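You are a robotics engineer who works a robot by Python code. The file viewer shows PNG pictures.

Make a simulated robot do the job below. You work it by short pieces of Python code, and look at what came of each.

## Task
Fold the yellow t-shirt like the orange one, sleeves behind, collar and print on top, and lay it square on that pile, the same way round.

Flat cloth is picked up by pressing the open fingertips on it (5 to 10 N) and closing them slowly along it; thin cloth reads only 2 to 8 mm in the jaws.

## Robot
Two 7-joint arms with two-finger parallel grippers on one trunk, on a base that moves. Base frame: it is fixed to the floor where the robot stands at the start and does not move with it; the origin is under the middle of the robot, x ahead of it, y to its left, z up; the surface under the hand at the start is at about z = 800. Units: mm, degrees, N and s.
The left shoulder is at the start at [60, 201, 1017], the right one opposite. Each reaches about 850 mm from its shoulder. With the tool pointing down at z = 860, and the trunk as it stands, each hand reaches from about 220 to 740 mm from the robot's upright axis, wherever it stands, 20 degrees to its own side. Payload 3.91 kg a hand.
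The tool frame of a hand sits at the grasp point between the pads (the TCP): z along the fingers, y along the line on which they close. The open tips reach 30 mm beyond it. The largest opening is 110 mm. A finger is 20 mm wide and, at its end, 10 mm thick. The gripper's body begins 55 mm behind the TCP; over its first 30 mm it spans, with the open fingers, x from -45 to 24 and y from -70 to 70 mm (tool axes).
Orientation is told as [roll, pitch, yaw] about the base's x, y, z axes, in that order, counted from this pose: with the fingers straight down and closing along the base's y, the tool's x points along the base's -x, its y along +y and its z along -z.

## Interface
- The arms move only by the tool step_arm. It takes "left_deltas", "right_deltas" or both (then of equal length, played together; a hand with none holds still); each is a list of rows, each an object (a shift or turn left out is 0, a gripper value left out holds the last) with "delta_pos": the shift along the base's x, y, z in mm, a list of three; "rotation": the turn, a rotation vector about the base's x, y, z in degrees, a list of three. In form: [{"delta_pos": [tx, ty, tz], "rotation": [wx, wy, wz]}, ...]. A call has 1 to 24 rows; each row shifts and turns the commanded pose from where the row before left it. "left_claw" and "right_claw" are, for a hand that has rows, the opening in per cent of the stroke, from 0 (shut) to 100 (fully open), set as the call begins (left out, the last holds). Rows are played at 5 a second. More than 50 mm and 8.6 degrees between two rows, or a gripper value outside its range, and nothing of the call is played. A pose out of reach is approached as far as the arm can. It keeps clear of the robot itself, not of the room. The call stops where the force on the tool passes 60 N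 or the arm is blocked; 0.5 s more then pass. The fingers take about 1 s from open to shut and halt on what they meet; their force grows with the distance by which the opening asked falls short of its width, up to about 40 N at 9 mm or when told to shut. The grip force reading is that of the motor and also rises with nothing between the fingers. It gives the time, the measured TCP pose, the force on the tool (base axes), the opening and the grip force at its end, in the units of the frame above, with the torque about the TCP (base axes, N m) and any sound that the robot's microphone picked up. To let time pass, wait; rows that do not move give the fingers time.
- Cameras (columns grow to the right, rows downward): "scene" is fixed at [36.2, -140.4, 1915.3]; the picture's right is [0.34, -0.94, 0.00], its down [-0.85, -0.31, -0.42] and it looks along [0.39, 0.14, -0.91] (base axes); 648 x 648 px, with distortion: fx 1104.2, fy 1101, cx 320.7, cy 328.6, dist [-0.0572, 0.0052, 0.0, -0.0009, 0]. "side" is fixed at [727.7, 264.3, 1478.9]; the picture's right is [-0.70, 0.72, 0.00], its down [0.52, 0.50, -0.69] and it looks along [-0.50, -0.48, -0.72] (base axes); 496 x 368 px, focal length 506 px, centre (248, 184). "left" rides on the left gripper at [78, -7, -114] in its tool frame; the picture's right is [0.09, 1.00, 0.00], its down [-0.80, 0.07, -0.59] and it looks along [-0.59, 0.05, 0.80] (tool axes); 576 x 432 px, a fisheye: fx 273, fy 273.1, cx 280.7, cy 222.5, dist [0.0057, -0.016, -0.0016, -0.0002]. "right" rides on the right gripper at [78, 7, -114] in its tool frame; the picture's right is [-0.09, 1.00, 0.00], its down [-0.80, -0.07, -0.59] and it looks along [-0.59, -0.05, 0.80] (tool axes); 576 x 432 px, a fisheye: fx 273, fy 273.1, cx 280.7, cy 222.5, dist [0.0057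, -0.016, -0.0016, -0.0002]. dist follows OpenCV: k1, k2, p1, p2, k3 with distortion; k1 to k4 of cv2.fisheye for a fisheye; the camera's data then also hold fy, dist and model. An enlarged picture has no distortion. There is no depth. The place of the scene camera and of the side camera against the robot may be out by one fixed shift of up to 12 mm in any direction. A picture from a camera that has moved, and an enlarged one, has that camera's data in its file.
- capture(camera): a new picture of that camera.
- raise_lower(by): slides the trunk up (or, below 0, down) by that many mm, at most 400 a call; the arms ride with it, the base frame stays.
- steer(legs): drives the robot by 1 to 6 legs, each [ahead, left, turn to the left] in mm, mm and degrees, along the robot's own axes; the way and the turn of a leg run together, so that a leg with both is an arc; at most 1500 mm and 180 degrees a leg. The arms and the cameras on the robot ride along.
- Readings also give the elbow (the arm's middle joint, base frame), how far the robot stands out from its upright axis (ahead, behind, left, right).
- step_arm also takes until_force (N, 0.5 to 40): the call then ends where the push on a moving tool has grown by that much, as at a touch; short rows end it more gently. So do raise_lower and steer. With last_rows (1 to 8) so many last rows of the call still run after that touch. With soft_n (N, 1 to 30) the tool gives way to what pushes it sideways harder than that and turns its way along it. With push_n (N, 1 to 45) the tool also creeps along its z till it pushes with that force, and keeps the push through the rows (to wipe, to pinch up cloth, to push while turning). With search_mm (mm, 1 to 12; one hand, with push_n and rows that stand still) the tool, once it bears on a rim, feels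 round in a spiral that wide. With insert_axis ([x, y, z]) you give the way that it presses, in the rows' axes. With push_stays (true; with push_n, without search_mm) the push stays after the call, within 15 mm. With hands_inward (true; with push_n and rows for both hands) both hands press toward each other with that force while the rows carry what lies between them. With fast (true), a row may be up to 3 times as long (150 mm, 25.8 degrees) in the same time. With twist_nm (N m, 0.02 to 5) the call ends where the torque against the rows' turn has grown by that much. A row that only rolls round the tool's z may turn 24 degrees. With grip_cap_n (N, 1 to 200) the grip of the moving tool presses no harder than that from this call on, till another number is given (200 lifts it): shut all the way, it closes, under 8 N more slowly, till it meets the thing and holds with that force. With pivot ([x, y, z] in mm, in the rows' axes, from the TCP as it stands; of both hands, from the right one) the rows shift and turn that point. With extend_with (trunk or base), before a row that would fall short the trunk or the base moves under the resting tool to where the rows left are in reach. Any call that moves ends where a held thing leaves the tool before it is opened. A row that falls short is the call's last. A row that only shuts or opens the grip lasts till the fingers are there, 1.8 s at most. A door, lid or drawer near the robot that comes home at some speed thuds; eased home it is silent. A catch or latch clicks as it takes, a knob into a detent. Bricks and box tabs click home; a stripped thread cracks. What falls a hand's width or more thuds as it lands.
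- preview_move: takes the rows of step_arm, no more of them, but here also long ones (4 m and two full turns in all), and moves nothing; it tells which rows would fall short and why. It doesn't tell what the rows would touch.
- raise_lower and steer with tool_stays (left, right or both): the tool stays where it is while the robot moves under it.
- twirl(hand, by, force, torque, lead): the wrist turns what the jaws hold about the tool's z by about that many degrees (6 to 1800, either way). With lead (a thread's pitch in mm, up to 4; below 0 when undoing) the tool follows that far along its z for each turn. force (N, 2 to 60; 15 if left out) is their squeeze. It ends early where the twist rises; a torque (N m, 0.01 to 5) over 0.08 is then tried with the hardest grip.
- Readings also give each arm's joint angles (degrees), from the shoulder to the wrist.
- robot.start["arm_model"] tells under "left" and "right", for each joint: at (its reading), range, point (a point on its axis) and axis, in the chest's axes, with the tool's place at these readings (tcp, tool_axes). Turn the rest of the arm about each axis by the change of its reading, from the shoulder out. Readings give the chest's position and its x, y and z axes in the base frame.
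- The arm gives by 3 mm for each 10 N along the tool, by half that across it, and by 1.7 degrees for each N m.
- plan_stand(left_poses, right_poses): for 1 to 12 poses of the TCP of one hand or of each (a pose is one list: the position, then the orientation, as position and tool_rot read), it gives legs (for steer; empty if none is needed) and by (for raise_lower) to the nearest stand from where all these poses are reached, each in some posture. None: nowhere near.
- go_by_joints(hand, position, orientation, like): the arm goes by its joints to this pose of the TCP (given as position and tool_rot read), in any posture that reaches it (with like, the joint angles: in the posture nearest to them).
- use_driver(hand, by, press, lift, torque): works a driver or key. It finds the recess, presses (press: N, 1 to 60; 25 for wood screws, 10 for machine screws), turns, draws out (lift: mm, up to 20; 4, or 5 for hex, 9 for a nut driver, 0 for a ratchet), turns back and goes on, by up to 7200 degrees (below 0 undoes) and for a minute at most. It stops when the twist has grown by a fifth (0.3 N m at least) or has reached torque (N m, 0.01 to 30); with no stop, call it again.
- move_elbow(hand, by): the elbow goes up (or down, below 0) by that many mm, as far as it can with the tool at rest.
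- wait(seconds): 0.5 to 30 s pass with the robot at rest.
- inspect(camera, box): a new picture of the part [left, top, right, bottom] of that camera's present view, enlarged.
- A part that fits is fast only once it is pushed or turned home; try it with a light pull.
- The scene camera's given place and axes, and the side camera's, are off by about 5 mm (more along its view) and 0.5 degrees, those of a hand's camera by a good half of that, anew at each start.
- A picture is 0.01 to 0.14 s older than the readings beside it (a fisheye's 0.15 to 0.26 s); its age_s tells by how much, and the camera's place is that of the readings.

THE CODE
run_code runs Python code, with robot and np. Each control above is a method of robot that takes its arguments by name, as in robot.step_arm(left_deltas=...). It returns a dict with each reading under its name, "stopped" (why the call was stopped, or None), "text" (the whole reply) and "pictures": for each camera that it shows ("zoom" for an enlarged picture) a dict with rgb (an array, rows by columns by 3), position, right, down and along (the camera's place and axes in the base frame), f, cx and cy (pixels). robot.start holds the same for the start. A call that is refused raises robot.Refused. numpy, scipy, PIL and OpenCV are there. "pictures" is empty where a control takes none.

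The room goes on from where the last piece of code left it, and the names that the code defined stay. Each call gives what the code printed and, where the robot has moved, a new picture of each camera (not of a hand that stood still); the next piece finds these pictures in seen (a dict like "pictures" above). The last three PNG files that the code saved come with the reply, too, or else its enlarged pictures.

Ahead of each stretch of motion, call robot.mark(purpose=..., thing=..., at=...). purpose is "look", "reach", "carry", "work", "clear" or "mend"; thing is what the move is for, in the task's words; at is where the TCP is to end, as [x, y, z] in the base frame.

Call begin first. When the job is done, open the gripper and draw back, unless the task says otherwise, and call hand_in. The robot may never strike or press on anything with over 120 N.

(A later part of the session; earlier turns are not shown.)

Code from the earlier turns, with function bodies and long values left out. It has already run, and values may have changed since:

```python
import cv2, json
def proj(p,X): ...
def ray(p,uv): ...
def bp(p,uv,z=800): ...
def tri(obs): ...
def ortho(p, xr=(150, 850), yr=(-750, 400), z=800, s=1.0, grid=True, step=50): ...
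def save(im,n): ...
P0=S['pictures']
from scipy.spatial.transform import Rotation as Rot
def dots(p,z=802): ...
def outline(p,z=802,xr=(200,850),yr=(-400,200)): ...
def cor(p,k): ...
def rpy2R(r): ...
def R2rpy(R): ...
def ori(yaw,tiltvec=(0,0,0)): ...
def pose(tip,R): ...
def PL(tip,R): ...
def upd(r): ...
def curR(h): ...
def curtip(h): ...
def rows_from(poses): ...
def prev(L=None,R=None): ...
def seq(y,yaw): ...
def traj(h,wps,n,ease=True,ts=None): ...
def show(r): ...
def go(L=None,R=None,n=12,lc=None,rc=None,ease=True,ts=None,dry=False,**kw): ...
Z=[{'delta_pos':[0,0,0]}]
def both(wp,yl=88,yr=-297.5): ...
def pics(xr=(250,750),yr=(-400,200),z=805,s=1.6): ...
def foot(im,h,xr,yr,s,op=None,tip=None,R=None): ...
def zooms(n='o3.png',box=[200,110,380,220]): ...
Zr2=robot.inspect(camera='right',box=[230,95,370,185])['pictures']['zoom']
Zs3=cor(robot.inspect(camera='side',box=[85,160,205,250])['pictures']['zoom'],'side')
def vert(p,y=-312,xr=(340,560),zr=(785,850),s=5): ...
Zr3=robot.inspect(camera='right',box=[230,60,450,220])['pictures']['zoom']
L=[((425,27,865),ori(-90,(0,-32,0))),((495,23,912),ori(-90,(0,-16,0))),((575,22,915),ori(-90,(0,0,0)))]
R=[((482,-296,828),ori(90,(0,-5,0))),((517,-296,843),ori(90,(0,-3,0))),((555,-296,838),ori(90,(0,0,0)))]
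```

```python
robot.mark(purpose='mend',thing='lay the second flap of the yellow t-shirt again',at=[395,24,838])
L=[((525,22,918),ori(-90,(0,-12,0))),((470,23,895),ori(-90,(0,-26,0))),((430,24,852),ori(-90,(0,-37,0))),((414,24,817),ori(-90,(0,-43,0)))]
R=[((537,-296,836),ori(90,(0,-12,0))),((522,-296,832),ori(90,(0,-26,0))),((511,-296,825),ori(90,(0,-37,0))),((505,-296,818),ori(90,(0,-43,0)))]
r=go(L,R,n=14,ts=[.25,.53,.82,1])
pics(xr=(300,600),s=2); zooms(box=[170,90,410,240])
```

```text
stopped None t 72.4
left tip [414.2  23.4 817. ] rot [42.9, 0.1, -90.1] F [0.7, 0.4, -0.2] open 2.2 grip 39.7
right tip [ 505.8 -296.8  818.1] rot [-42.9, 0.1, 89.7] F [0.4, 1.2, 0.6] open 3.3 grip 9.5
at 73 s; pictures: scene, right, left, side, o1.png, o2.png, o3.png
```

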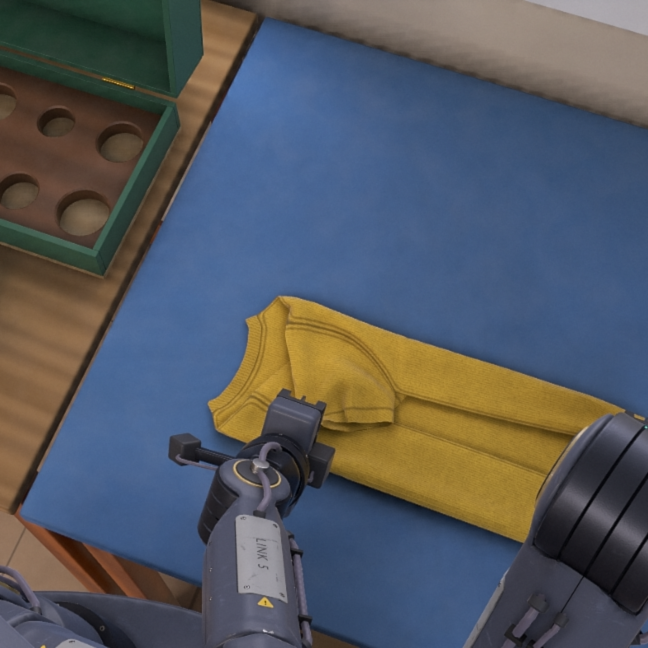

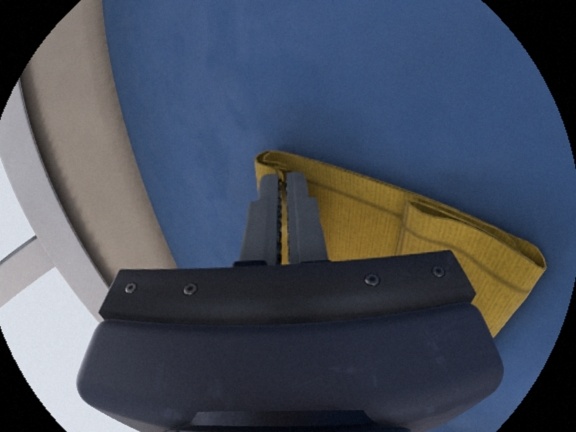

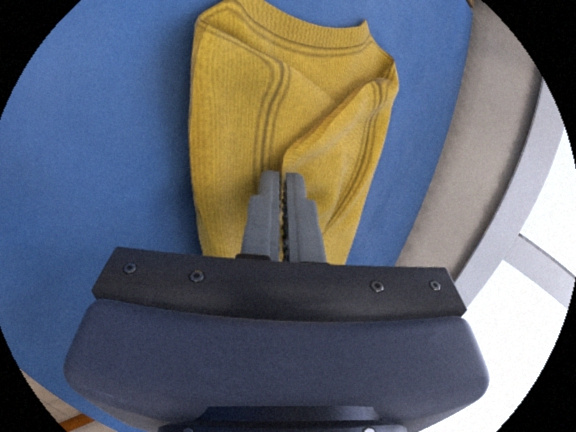

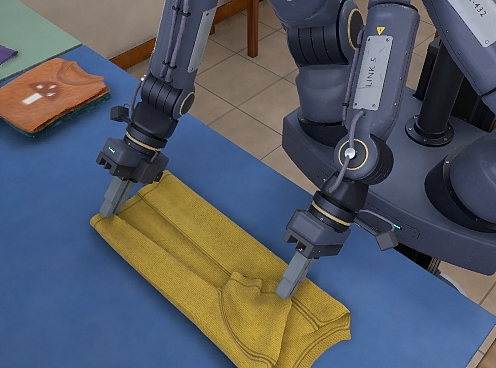

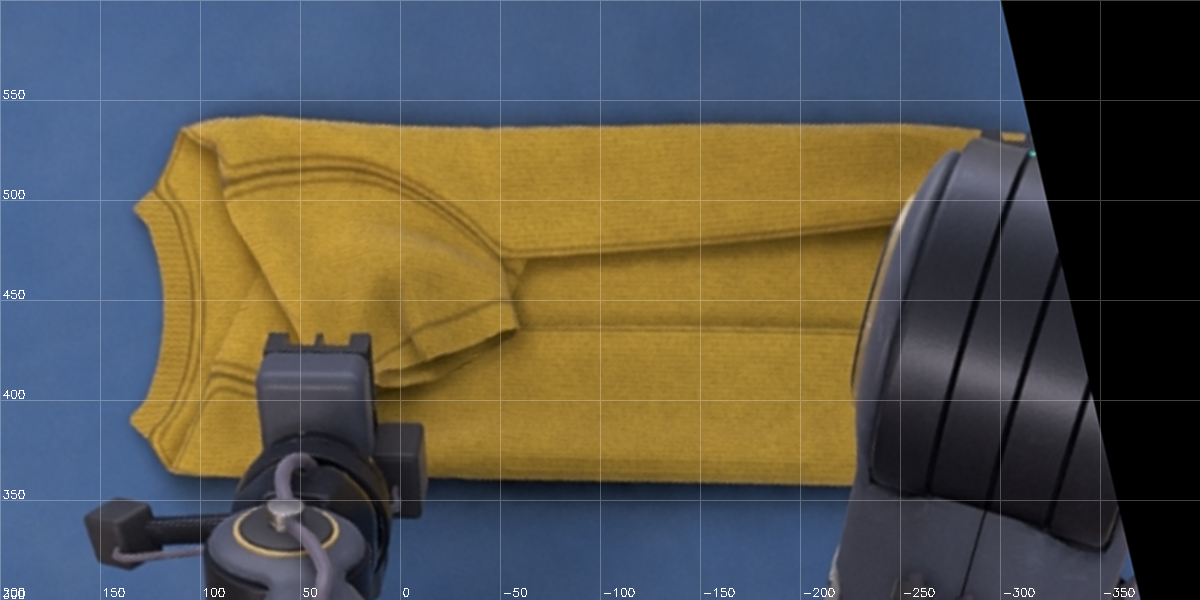

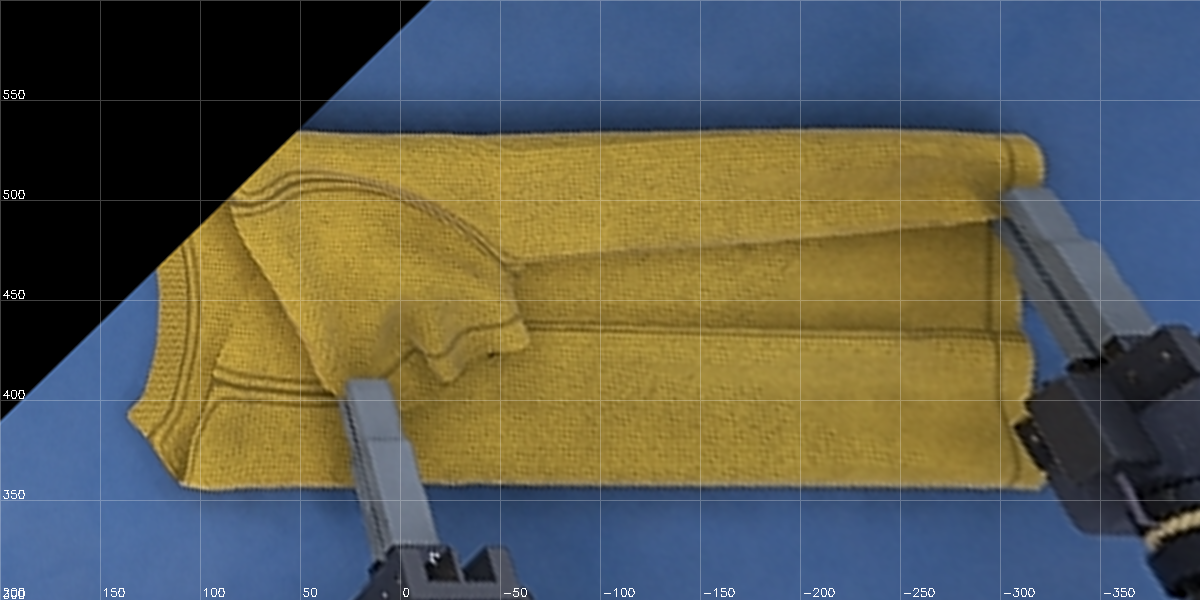

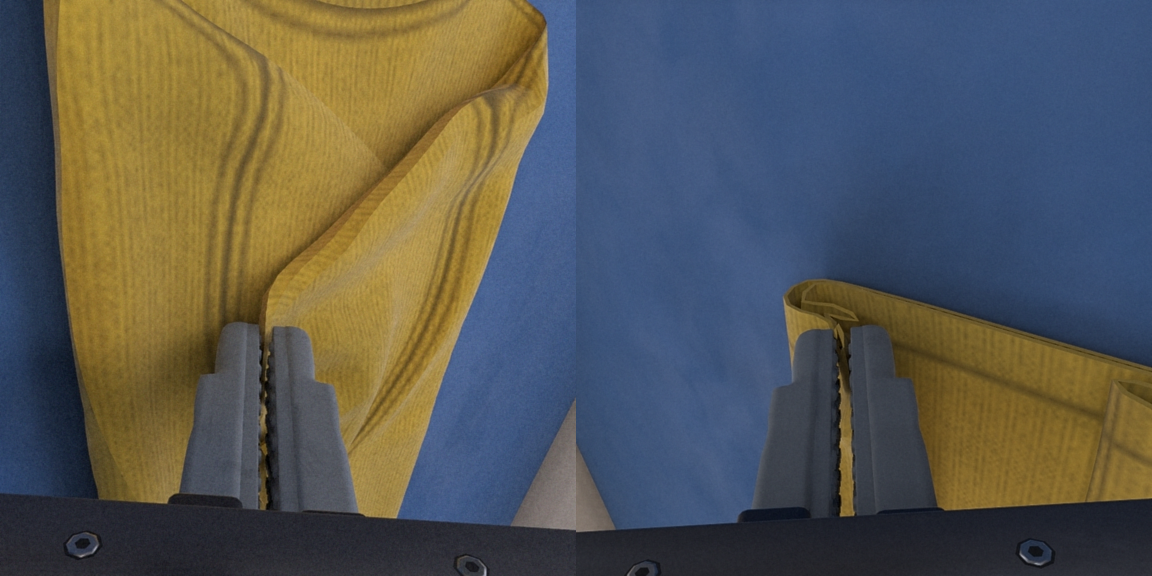

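```python
robot.mark(purpose='clear',thing='yellow t-shirt',at=[375,24,915])
r=go([((412,24,820),ori(-90,(0,-43,0)))],[((503,-297,820),ori(90,(0,-43,0)))],n=3,lc=18,rc=18,ease=False)
r=go([((390,24,838),ori(-90,(0,-42,0))),((385,24,890),ori(-90,(0,-25,0)))],[((480,-297,838),ori(90,(0,-42,0))),((475,-297,890),ori(90,(0,-25,0)))],n=7)
pics(xr=(300,600),s=2)
```

```text
stopped None t 73.5
left tip [411.5  24.3 820. ] rot [43.1, -0.3, -90.1] F [0.5, 0.2, -0.1] open 19.2 grip 0.0
right tip [ 502.6 -297.6  819.8] rot [-43.2, -0.2, 90.2] F [0.7, 0.8, 0.6] open 19.2 grip 0.0
stopped None t 76.4
left tip [384.8  23.9 890.4] rot [25.1, 0.2, -89.9] F [0.4, 0.6, -0.2] open 19.2 grip 0.1
right tip [ 474.7 -296.9  890.6] rot [-24.9, 0.1, 90.0] F [0.1, 0.6, 0.3] open 19.2 grip 0.1
at 76 s; pictures: scene, right, left, side, o1.png, o2.png
```

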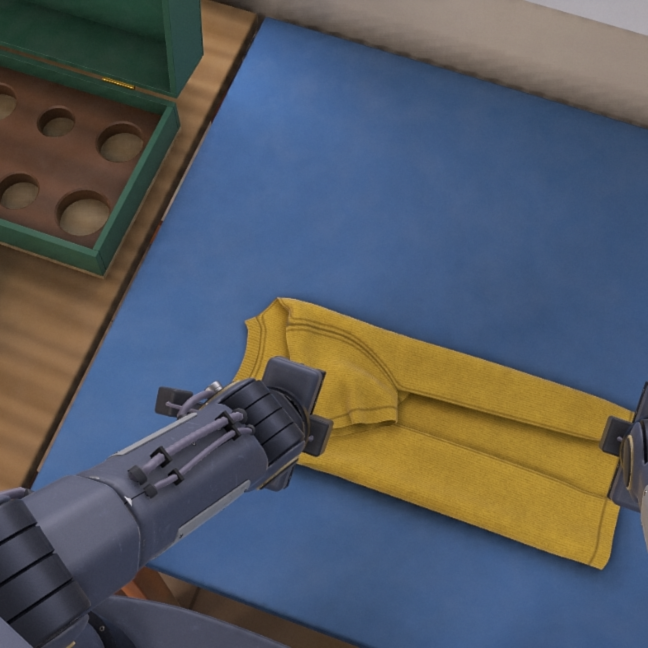

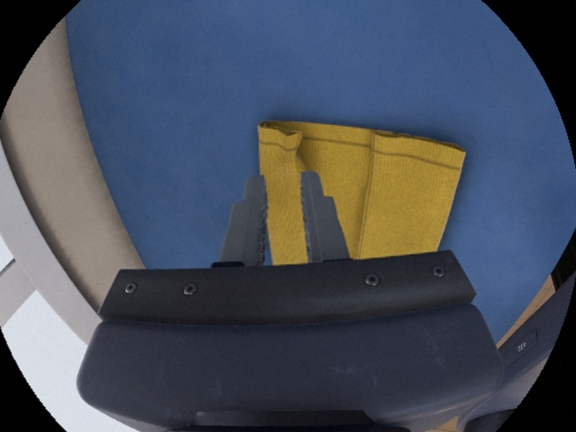

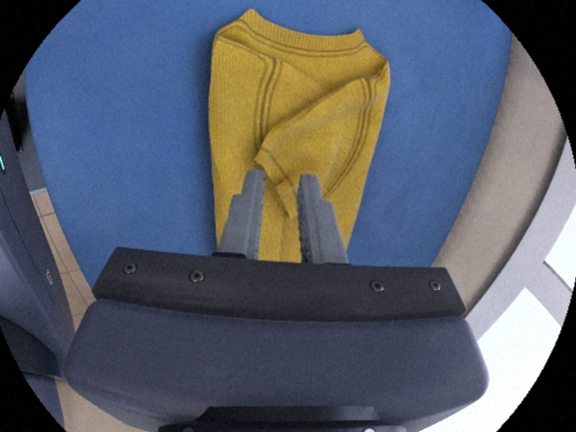

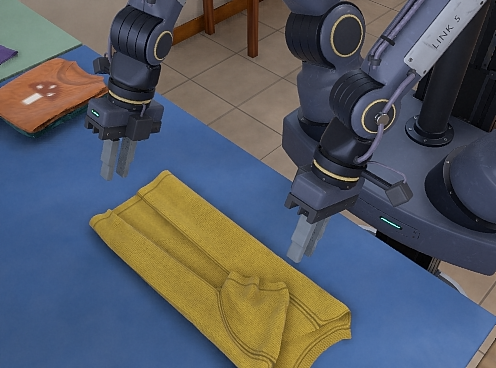

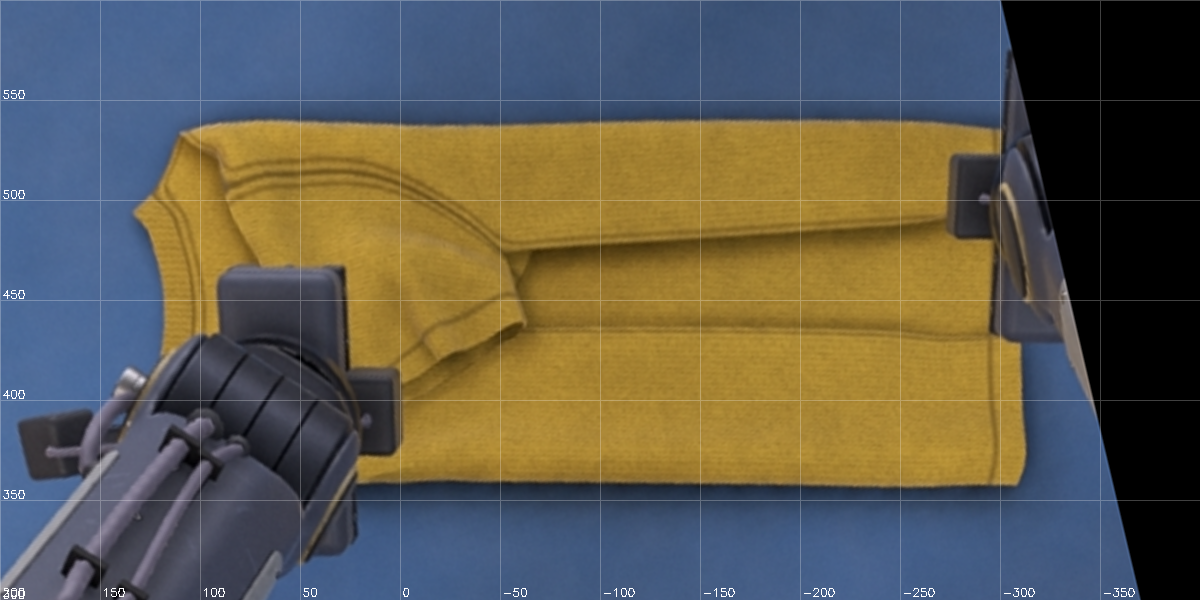

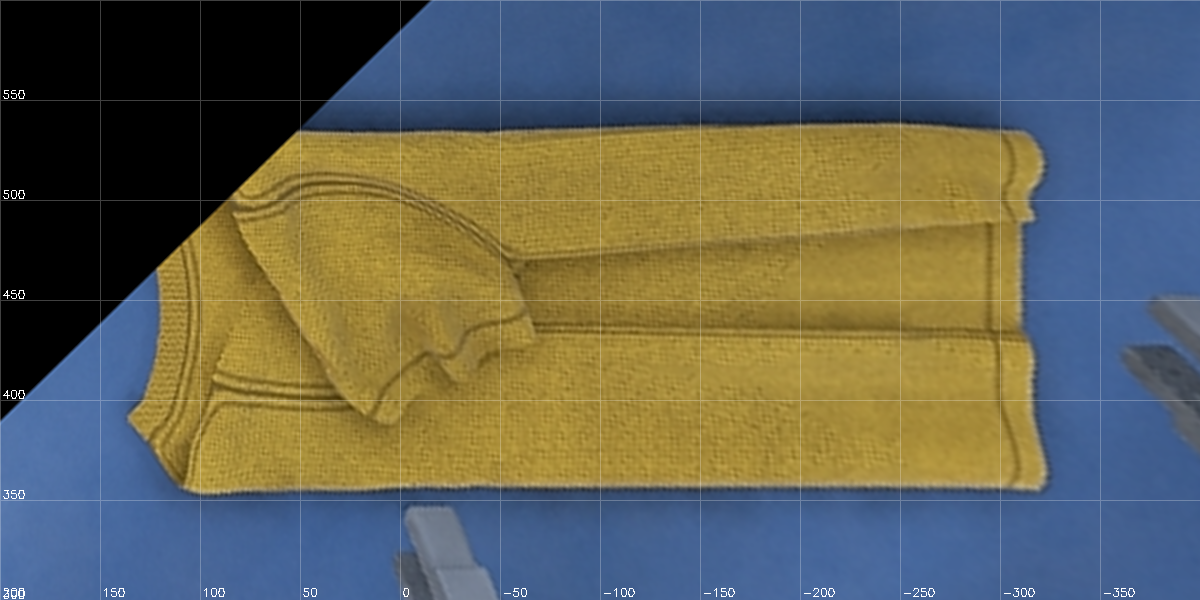

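```python
sd=cor(robot.capture(camera='side')['pictures']['side'],'side'); sc=cor(robot.capture(camera='scene')['pictures']['scene'],'scene')
lf=robot.capture(camera='left')['pictures']['left']
print('LED',tri([(sd,(391,223)),(lf,(1,162))]))
for z in (760,800,840): print(z,[bp(sd,uv,z)[:2].round() for uv in [(283,120),(284,150),(318,172),(391,215),(430,235),(470,255),(495,262)]])
save(cv2.resize(robot.inspect(camera='side',box=[260,90,496,300])['pictures']['zoom']['rgb'],None,fx=2,fy=2),'o1.png')
def Rz(a): return Rot.from_euler('z',a,degrees=True).as_matrix()
def hyp(b,wps):
    Rb=Rz(b[2]); return [(Rb.T@(np.array(p,float)-np.array([b[0],b[1],0])),Rb.T@R) for p,R in wps]
def oL(t): return ori(0,(t,0,0))
def oR(t): return ori(180,(t,0,0))
print(oL(30)[:,2])
import io,contextlib
def test(b,seq,xl=380,xr=516):
    L=hyp(b,[((xl,y,z),oL(t)) for y,z,t in seq]); R=hyp(b,[((xr,y,z),oR(t)) for y,z,t in seq])
    L=[(L[0][0]+[-30,100,60],L[0][1])]+L; R=[(R[0][0]+[0,-100,60],R[0][1])]+R
    print(b,end=' '); prev(L,R)
for b in [(0,-300,0),(-15,-300,15),(-50,-400,30),(-50,-300,30),(-50,-500,30)]:
    test(b,[(-290,830,0),(-290,805,0),(-220,940,0)])
```

```text
LED (array([173.30537907,  53.65837134, 807.5245826 ]), [np.float64(6.466067736299229), np.float64(6.466067736299183)])
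760 [array([  46., -296.]), array([ 119., -228.]), array([ 121., -135.]), array([115.,  34.]), array([106., 111.]), array([ 97., 183.]), array([ 80., 221.])]
800 [array([  85., -264.]), array([ 154., -200.]), array([ 155., -112.]), array([150.,  47.]), array([141., 120.]), array([132., 188.]), array([117., 224.])]
840 [array([ 123., -233.]), array([ 188., -172.]), array([190., -90.]), array([184.,  61.]), array([177., 129.]), array([168., 193.]), array([154., 227.])]
[ 0.         0.5       -0.8660254]
(0, -300, 0) every row is in reach
(-15, -300, 15) every row is in reach
(-50, -400, 30) every row is in reach
(-50, -300, 30) every row is in reach
(-50, -500, 30) every row is in reach
at 76 s; pictures: scene, side, o1.png
```

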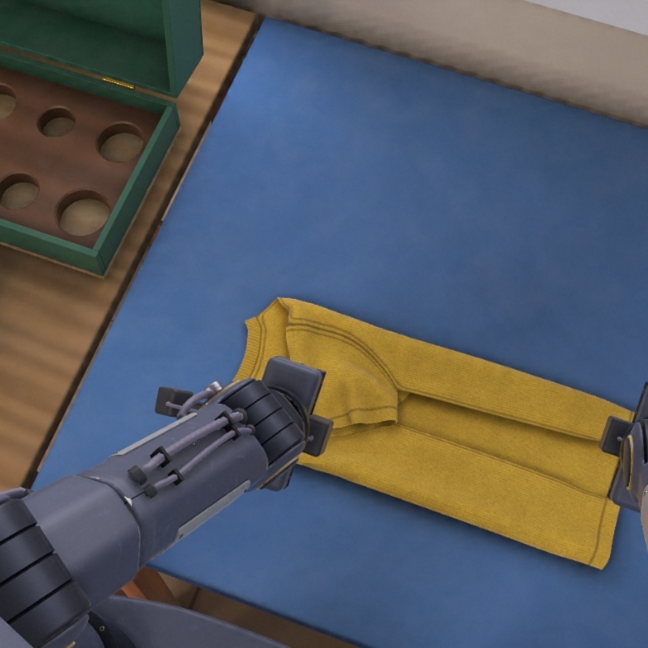

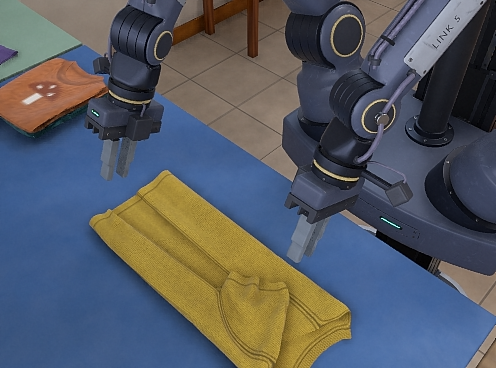

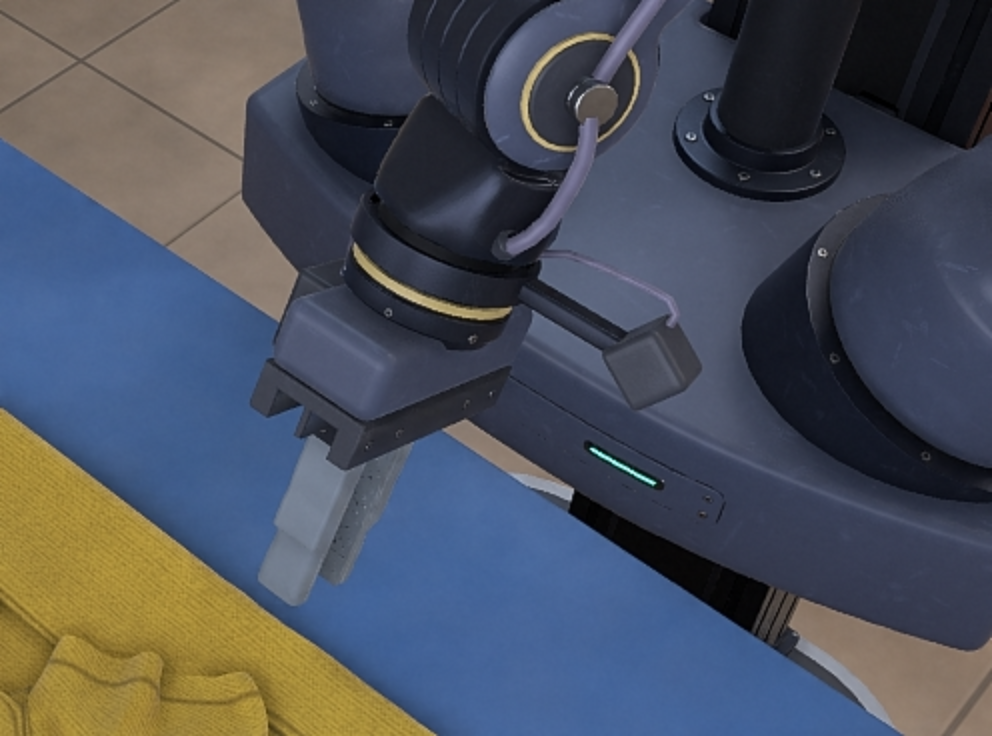

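```python
test((0,-300,0),[(-290,830,0)],xl=450,xr=470)
test((0,-300,0),[(-290,830,0)],xl=400,xr=490)
full=[(-290,830,0),(-290,805,0),(-220,940,8),(-90,990,18),(40,940,30),(105,830,40)]
for b in [(0,0,0),(0,-50,0),(0,-100,0),(0,-150,0),(-25,-100,10),(-25,-150,10),(-50,-150,20),(-50,-200,20)]:
    test(b,full)
```

```text
(0, -300, 0) left hand would fall short: row 2 (row 2: the arm would meet the other arm; short by 49.0 mm and 0.0 degrees; another posture of the arm reaches the last pose; with extend_with the robot looks for a place from which the rows are in reach)
right hand would fall short: row 2 (row 2: the arm would meet the other arm; short by 30.0 mm and 0.0 degrees; another posture of the arm reaches the last pose; with extend_with the robot looks for a place from which the rows are in reach)
(0, -300, 0) every row is in reach
(0, 0, 0) left hand would fall short: row 4, 5, 6 (row 4: the arm would meet the other arm; short by 105.0 mm and 5.0 degrees; another posture of the arm reaches the last pose; with extend_with the robot looks for a place from which the rows are in reach)
right hand would fall short: row 5 (row 5: the arm would meet the other arm; short by 80.0 mm and 6.0 degrees; another posture of the arm reaches the last pose; with extend_with the robot looks for a place from which the rows are in reach)
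(0, -50, 0) left hand would fall short: row 4, 5 (row 4: the arm would meet the other arm; short by 42.0 mm and 2.0 degrees; another posture of the arm reaches the last pose; with extend_with the robot looks for a place from which the rows are in reach)
(0, -100, 0) every row is in reach
(0, -150, 0) every row is in reach
(-25, -100, 10) every row is in reach
(-25, -150, 10) every row is in reach
(-50, -150, 20) every row is in reach
(-50, -200, 20) every row is in reach
at 76 s; pictures: scene, side
```

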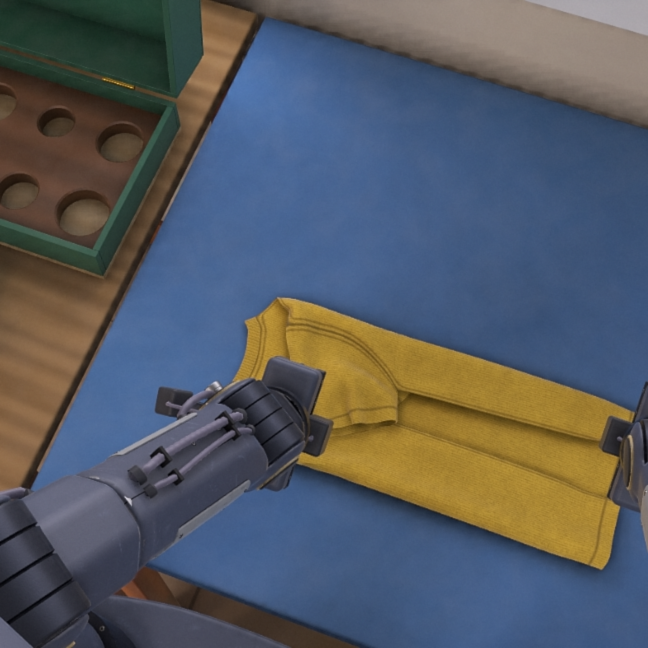

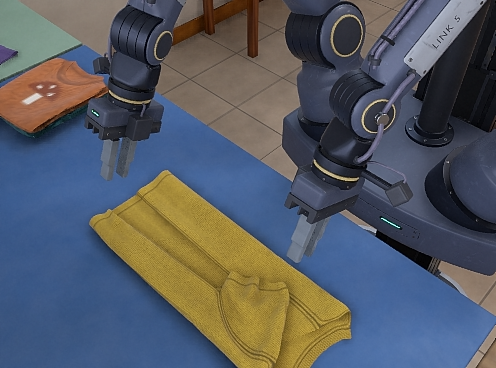

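```python
save(ortho(P0['right'],xr=(-700,700),yr=(-2200,300),z=0,s=0.45,step=200),'o1.png')
save(ortho(cor(P0['side'],'side'),xr=(-1500,700),yr=(-2500,300),z=0,s=0.35,step=200),'o2.png')
rt=robot.capture(camera='right')['pictures']['right']
save(np.vstack([ortho(rt,xr=(-600,600),yr=(-1200,700),z=100,s=0.4,step=200),ortho(lf,xr=(-600,600),yr=(-1200,700),z=100,s=0.4,step=200)]),'o3.png')
```

```text
at 76 s; pictures: o1.png, o2.png, o3.png
```

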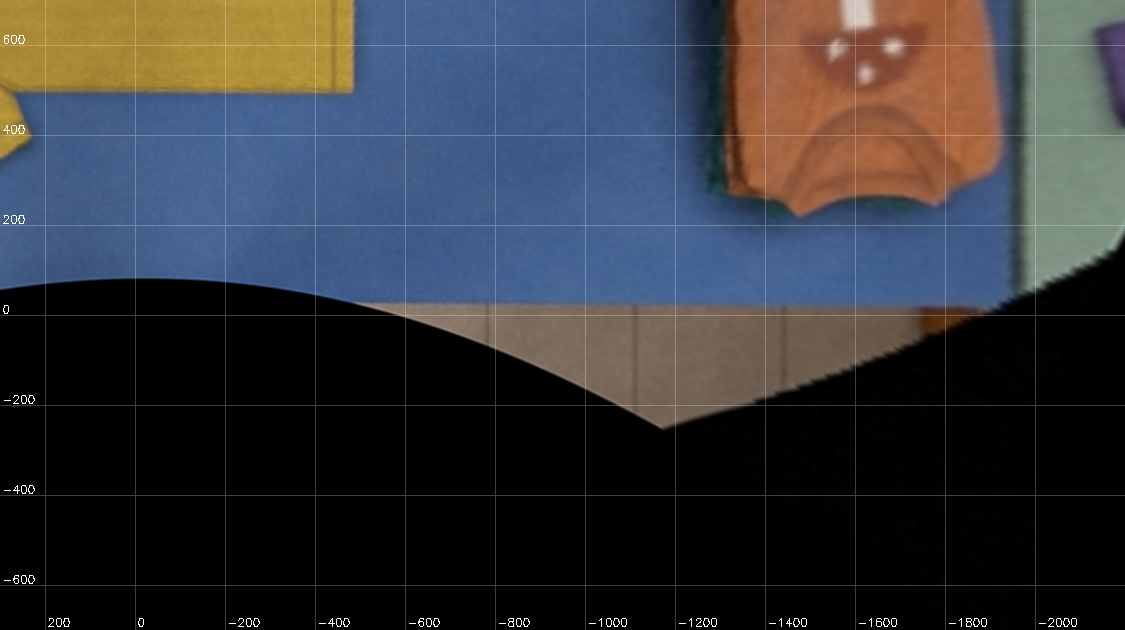

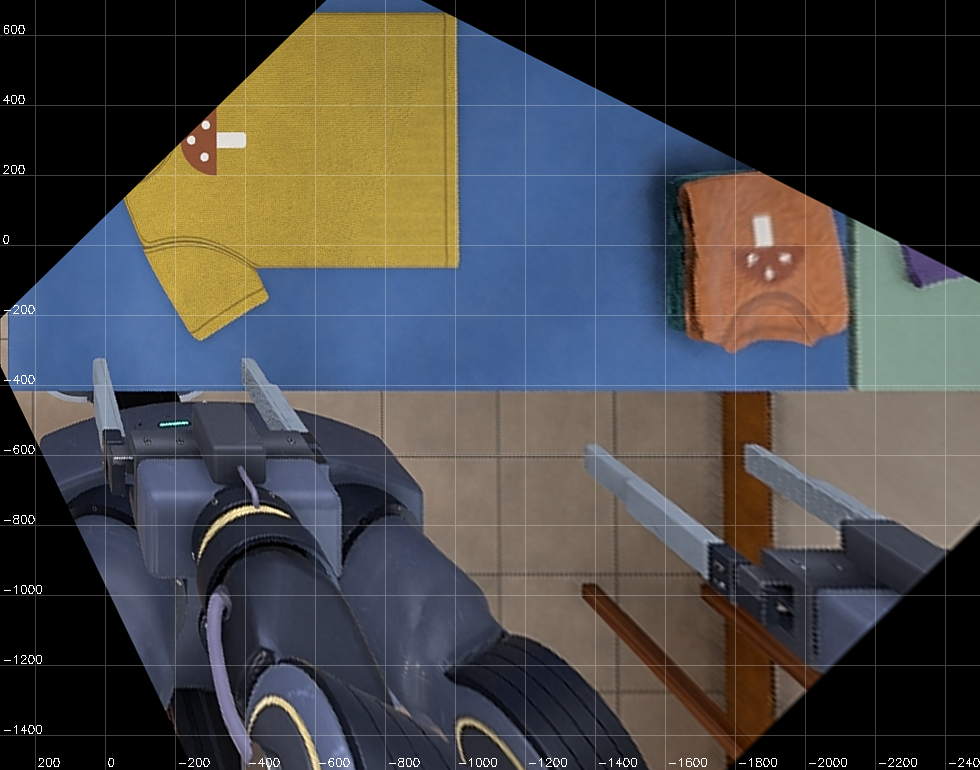

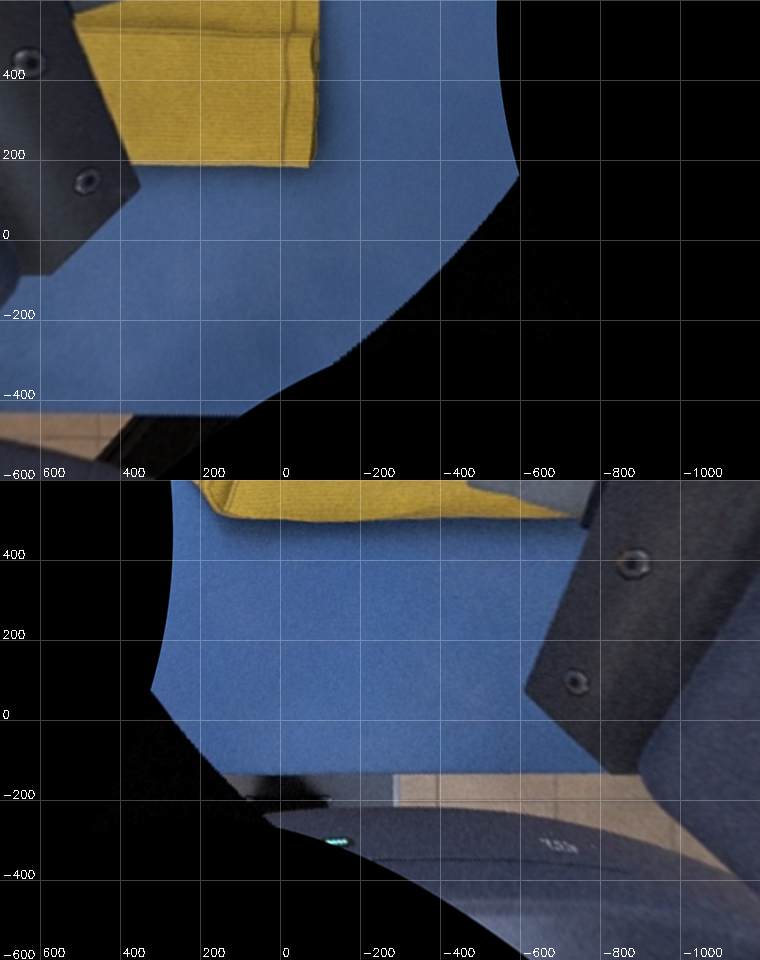

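```python
full=[(-281,835,0),(-281,805,0),(-240,900,6),(-110,975,18),(0,920,32),(50,830,42),(90,900,30),(-110,900,-15),(-105,812,-35),(-90,950,-20),(-40,1080,-5)]
for b in [(0,-150,0),(0,-200,0),(-10,-150,10),(-10,-200,10),(-10,-250,10),(-25,-250,15),(-40,-250,20),(-40,-300,20)]:
    test(b,full,xl=372,xr=522)
```

```text
(0, -150, 0) every row is in reach
(0, -200, 0) left hand would fall short: row 12 (row 12: the arm would meet the other arm; short by 40.0 mm and 4.0 degrees; another posture of the arm reaches the last pose; with extend_with the robot looks for a place from which the rows are in reach)
right hand would fall short: row 12 (row 12: joint 6 at its end (1 is at the shoulder); short by 55.0 mm and 6.0 degrees; the last pose is in reach with the trunk moved by 100.0 mm; with extend_with the robot looks for a place from which the rows are in reach)
(-10, -150, 10) every row is in reach
(-10, -200, 10) every row is in reach
(-10, -250, 10) left hand would fall short: row 12 (row 12: the arm would meet the other arm; short by 43.0 mm and 5.0 degrees; another posture of the arm reaches the last pose; with extend_with the robot looks for a place from which the rows are in reach)
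right hand would fall short: row 12 (row 12: joint 6 at its end (1 is at the shoulder); short by 74.0 mm and 8.0 degrees; the last pose is in reach with the trunk moved by 100.0 mm; with extend_with the robot looks for a place from which the rows are in reach)
(-25, -250, 15) left hand would fall short: row 12 (row 12: the arm would meet the other arm; short by 13.0 mm and 1.0 degrees; another posture of the arm reaches the last pose; with extend_with the robot looks for a place from which the rows are in reach)
right hand would fall short: row 12 (row 12: joint 6 at its end (1 is at the shoulder); short by 55.0 mm and 6.0 degrees; the last pose is in reach with the trunk moved by 50.0 mm; with extend_with the robot looks for a place from which the rows are in reach)
(-40, -250, 20) left hand would fall short: row 12 (row 12: the arm would meet the other arm; short by 13.0 mm and 1.0 degrees; another posture of the arm reaches the last pose; with extend_with the robot looks for a place from which the rows are in reach)
right hand would fall short: row 12 (row 12: joint 6 at its end (1 is at the shoulder); short by 32.0 mm and 3.0 degrees; the last pose is in reach with the trunk moved by 50.0 mm; with extend_with the robot looks for a place from which the rows are in reach)
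(-40, -300, 20) left hand would fall short: row 11, 12 (row 11: the arm would meet the other arm; short by 53.0 mm and 6.0 degrees; another posture of the arm reaches the last pose; with extend_with the robot looks for a place from which the rows are in reach)
right hand would fall short: row 10, 11, 12 (row 10: joint 4 at its end (1 is at the shoulder); short by 21.0 mm and 4.0 degrees; no clear posture reaches the last pose from here; it does with the base 200.0 mm ahead and 0.0 to the left; it does with the tool turned by [13.0, -27.0, 2.0] degrees about the base axes; with extend_with the robot looks for a place from which the rows are in reach)
at 76 s; pictures: scene, side
```

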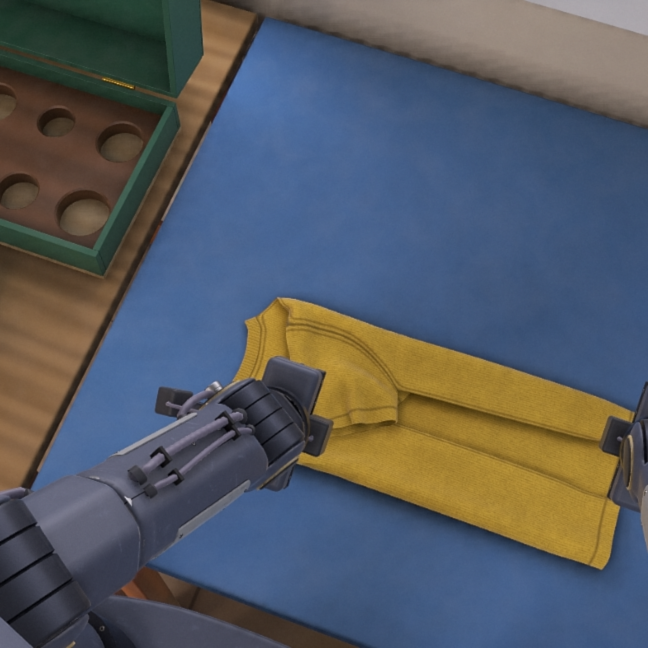

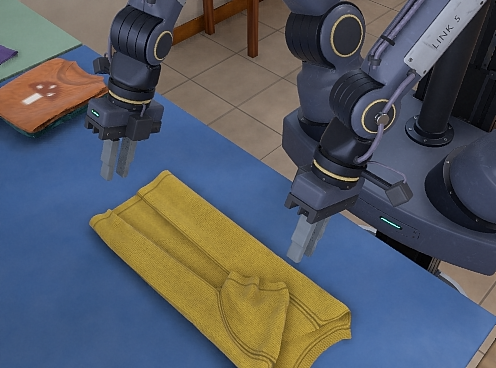

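```python
robot.mark(purpose='reach',thing='hem of the yellow t-shirt',at=[372,-281,870])
r=upd(robot.steer(legs=[[-27,-168,10]])); print(r['text'])
for k,p in r['pictures'].items(): print(k,p['position'],p['along'])
```

```text
time: 78.2
left_position: [350.0, -81.8, 917.0]
left_tool_rot: [25.2, 0.2, -79.9]
left_force: [0.3, 0.3, 0.1]
left_ft_torque: [-0.04, 0.04, -0.01]
left_opening: 19.2
left_grasp_force: 0.0
left_joint angles: [-85.2, 41.5, -54.5, 125.6, 4.6, 19.5, -57.7]
left_elbow: [51.0, -78.0, 1332.0]
right_position: [494.7, -381.6, 916.7]
right_tool_rot: [-24.9, 0.0, 100.0]
right_force: [-0.1, 0.8, 0.1]
right_ft_torque: [-0.09, 0.0, -0.05]
right_opening: 19.2
right_grasp_force: 0.1
right_joint angles: [11.3, 15.7, 0.8, 117.1, -37.6, 22.5, -73.1]
right_elbow: [192.0, -468.0, 1317.0]
trunk travel left (down, up): [-461.0, 129.0]
robot x, y, heading: [-11.2, -168.2, 10.1]
stands out: [500.0, 290.0, 290.0, 400.0]
chest position: [-11.1, -170.6, 1017.1]
chest axes: [[0.9848, 0.1737, -0.0013], [-0.1737, 0.9848, 0.0012], [0.0015, -0.001, 1.0]]
at 78 s; pictures: scene, right, left, side
```

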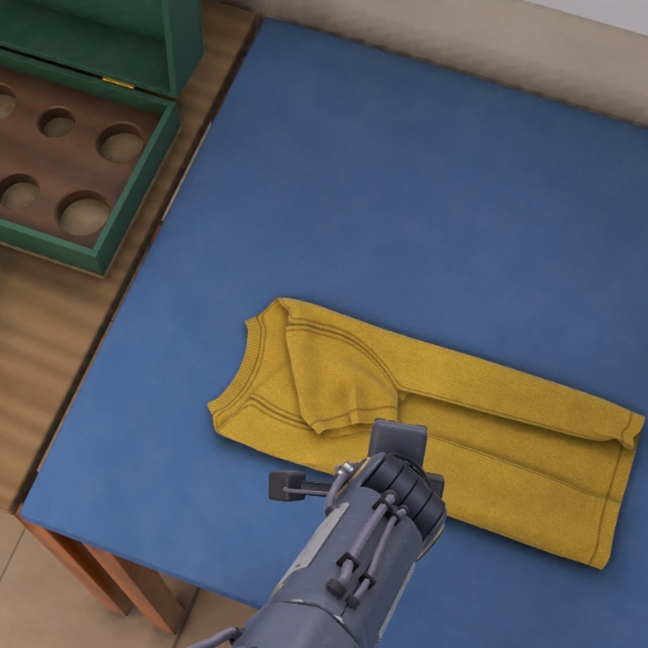

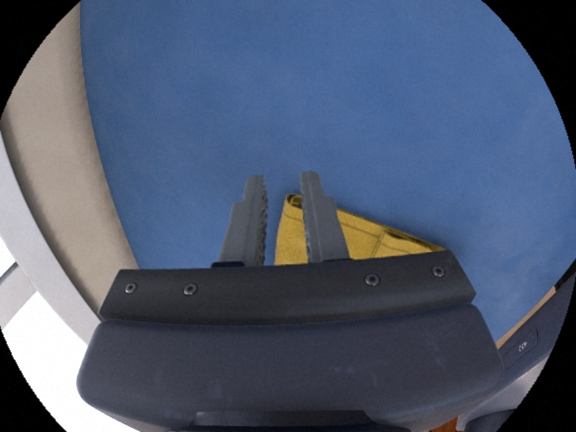

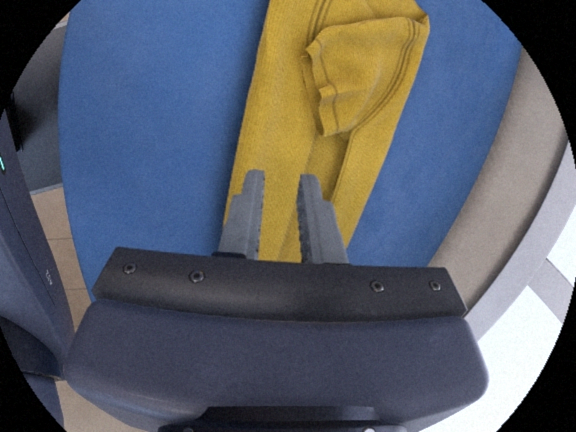

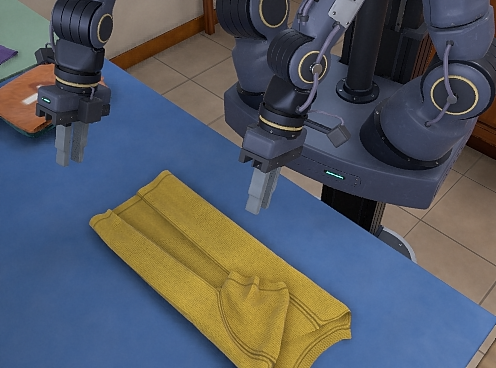

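```python
seq=[(-281,840,0),(-281,805,0),(-240,900,6),(-110,975,18),(0,920,32),(50,830,42),(90,900,30),(-110,900,-15),(-105,812,-35),(-90,950,-20)]
prev([((372,y,z),oL(t)) for y,z,t in seq],[((520,y,z),oR(t)) for y,z,t in seq])
robot.mark(purpose='reach',thing='hem corners of the yellow t-shirt',at=[372,-281,868])
kw=dict(L=[((368,-235,878),ori(-18,(0,-5,0))),((373,-281,838),oL(0))],R=[((518,-305,878),ori(162,(0,-5,0))),((520,-281,838),oR(0))],n=14,ts=[.75,1])
go(**kw,dry=True)
```

```text
every row is in reach
max step [(np.float64(17.9), np.float64(7.8)), (np.float64(13.2), np.float64(7.7))]
every row is in reach
at 78 s; pictures: scene, side
```

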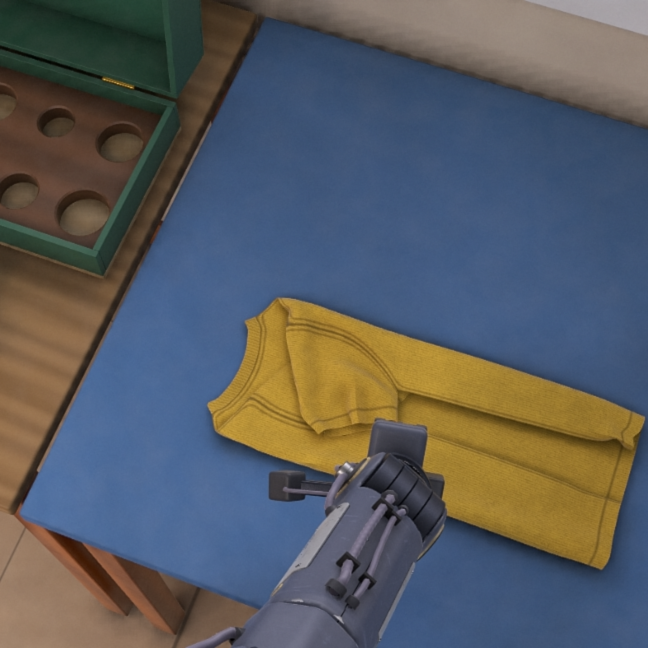

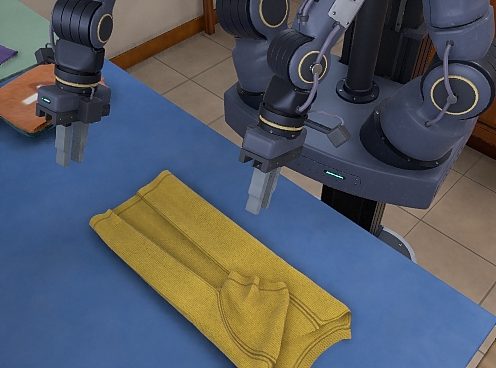

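```python
r=go(**kw,lc=41,rc=41)
print(r['left_elbow'],r['right_elbow'],r['left_joint angles'],r['right_joint angles'])
xr,yr=(330,570),(-360,-200)
a=foot(ortho(r['pictures']['left'],xr=xr,yr=yr,z=812,s=3.5),'left',xr,yr,3.5)
b=foot(ortho(r['pictures']['right'],xr=xr,yr=yr,z=812,s=3.5),'right',xr,yr,3.5)
save(np.hstack([a,b]),'o1.png')
```

```text
stopped None t 81.4
left tip [ 372.6 -280.8  837.8] rot [0.1, -0.1, -0.1] F [0.2, 0.1, -0.1] open 45.5 grip 0.0
right tip [ 519.7 -280.5  837.9] rot [-0.1, 0.0, 179.9] F [-0.2, 0.3, -0.1] open 45.5 grip 0.0
[105.0, -212.0, 1223.0] [316.0, -447.0, 1244.0] [-81.4, 72.3, -50.3, 83.9, 40.9, 61.3, 14.3] [11.5, 40.6, 20.3, 93.3, -40.5, 57.1, -140.2]
Traceback (most recent call last):
  File "code38", line 5, in <module>
    a=foot(ortho(r['pictures']['left'],xr=xr,yr=yr,z=812,s=3.5),'left',xr,yr,3.5)
                 ~~~~~~~~~~~~~^^^^^^^^
KeyError: 'left'
at 81 s; pictures: scene, right, left, side
```

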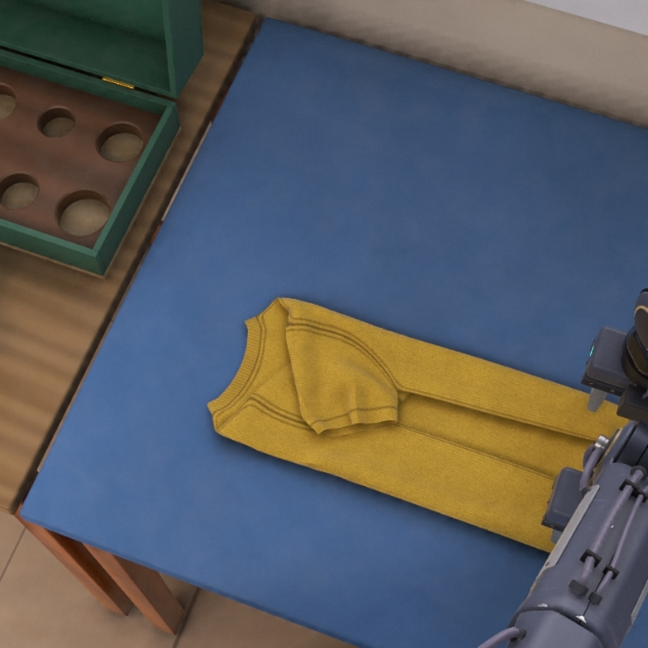

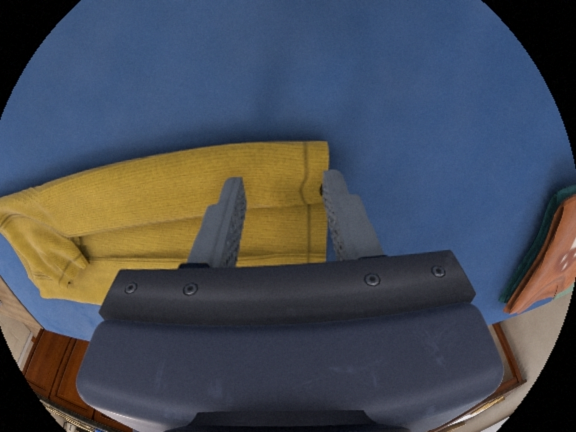

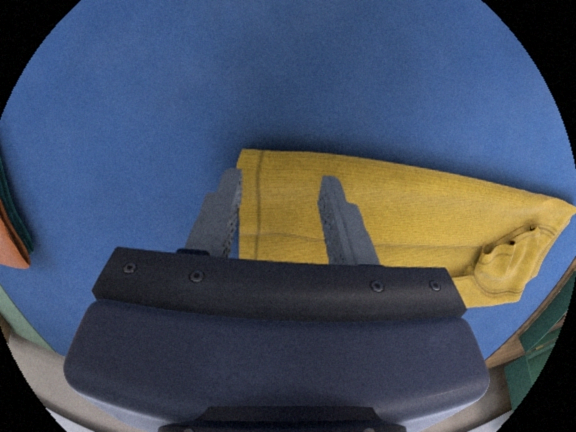

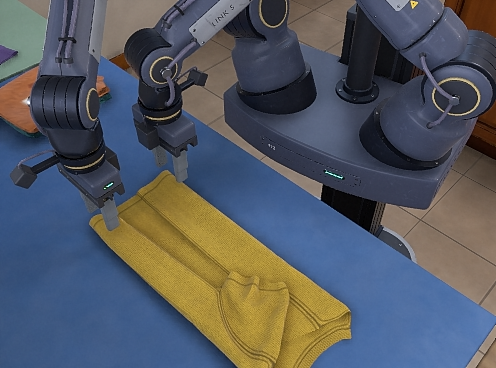

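```python
xr,yr=(330,570),(-360,-200)
a=foot(ortho(seen['left'],xr=xr,yr=yr,z=812,s=3.5),'left',xr,yr,3.5)
b=foot(ortho(seen['right'],xr=xr,yr=yr,z=812,s=3.5),'right',xr,yr,3.5)
save(np.hstack([a,b]),'o1.png')
```

```text
at 81 s; pictures: o1.png
```

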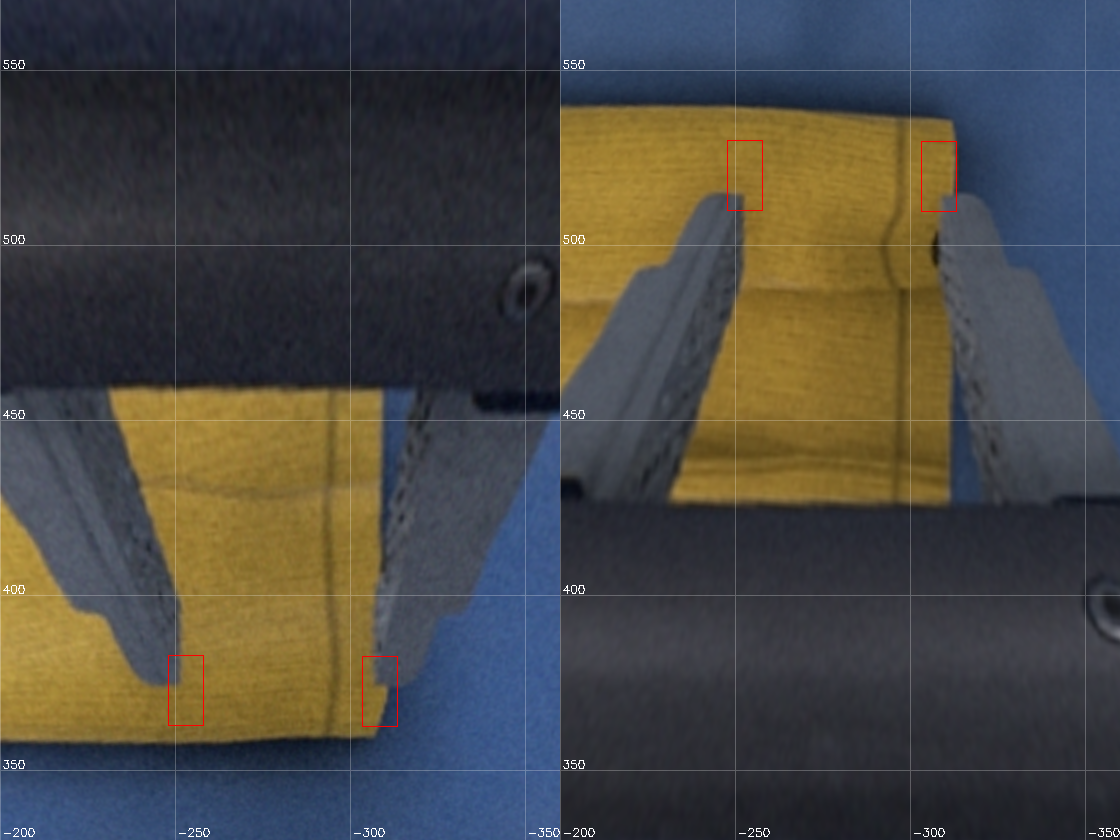

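```python
robot.mark(purpose='reach',thing='press on the hem corners of the yellow t-shirt',at=[375,-276,834])
r=go([((375,-276,820),oL(0)),((375,-276,800),oL(0))],[((520,-277.5,820),oR(0)),((520,-277.5,800),oR(0))],n=8,ease=False,until_force=3)
r=upd(robot.step_arm(left_deltas=Z*3,right_deltas=Z*3,push_n=7)); show(r)
robot.mark(purpose='work',thing='pinch the hem of the yellow t-shirt',at=[375,-276,834])
for c in (31,21,12,0):
    r=upd(robot.step_arm(left_deltas=Z*(1 if c else 2),right_deltas=Z*(1 if c else 2),left_claw=c,right_claw=c,push_n=7)); show(r)
pics(xr=(300,600),s=2); zooms()
```

```text
stopped stopped in row 8 (left hand): the force on the tool changed by as much as was asked; the commanded pose now lies on the row's line, as far along as the tool got t 83.7
left tip [ 375.  -276.4  805.2] rot [0.0, -0.1, -0.2] F [0.1, 0.7, 2.2] open 45.5 grip 0.0
right tip [ 520.1 -277.5  806.3] rot [0.0, 0.0, 179.9] F [-0.2, 0.4, 2.5] open 45.1 grip 0.1
stopped None t 84.8
left tip [ 375.3 -276.4  804.6] rot [-0.3, 0.2, 0.1] F [-1.0, 0.5, 4.9] open 45.5 grip 0.0
right tip [ 520.1 -277.4  805.1] rot [0.0, 0.1, 179.9] F [0.1, 0.5, 6.9] open 45.1 grip 0.1
stopped None t 90.0
left tip [ 375.5 -276.9  804.4] rot [-0.5, 0.1, 0.0] F [-0.8, 0.1, 6.7] open 34.4 grip 0.8
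right tip [ 520.3 -278.   805. ] rot [0.4, 0.1, -179.8] F [-0.5, 0.1, 6.9] open 32.9 grip 0.7
stopped None t 90.8
left tip [ 375.1 -276.6  804.5] rot [-0.3, 0.1, 0.0] F [1.0, -0.4, 6.3] open 22.6 grip 1.7
right tip [ 520.4 -278.2  804.9] rot [0.1, -0.1, -179.8] F [-1.3, -1.5, 8.6] open 23.3 grip 1.5
stopped None t 91.7
left tip [ 375.4 -276.9  804.5] rot [-0.4, 0.0, -0.1] F [0.7, 0.3, 6.9] open 12.9 grip 2.5
right tip [ 520.3 -277.6  805.5] rot [0.1, -0.1, -179.8] F [-0.2, -0.2, 7.2] open 13.7 grip 2.2
stopped None t 97.0
left tip [ 375.4 -276.7  804.5] rot [-0.1, -0.1, -0.1] F [0.4, 0.6, 6.8] open 6.3 grip 19.1
right tip [ 520.5 -277.9  805.5] rot [0.1, 0.0, -179.8] F [-0.2, 0.1, 7.0] open 7.0 grip 14.3
at 97 s; pictures: scene, right, left, side, o1.png, o2.png, o3.png
```

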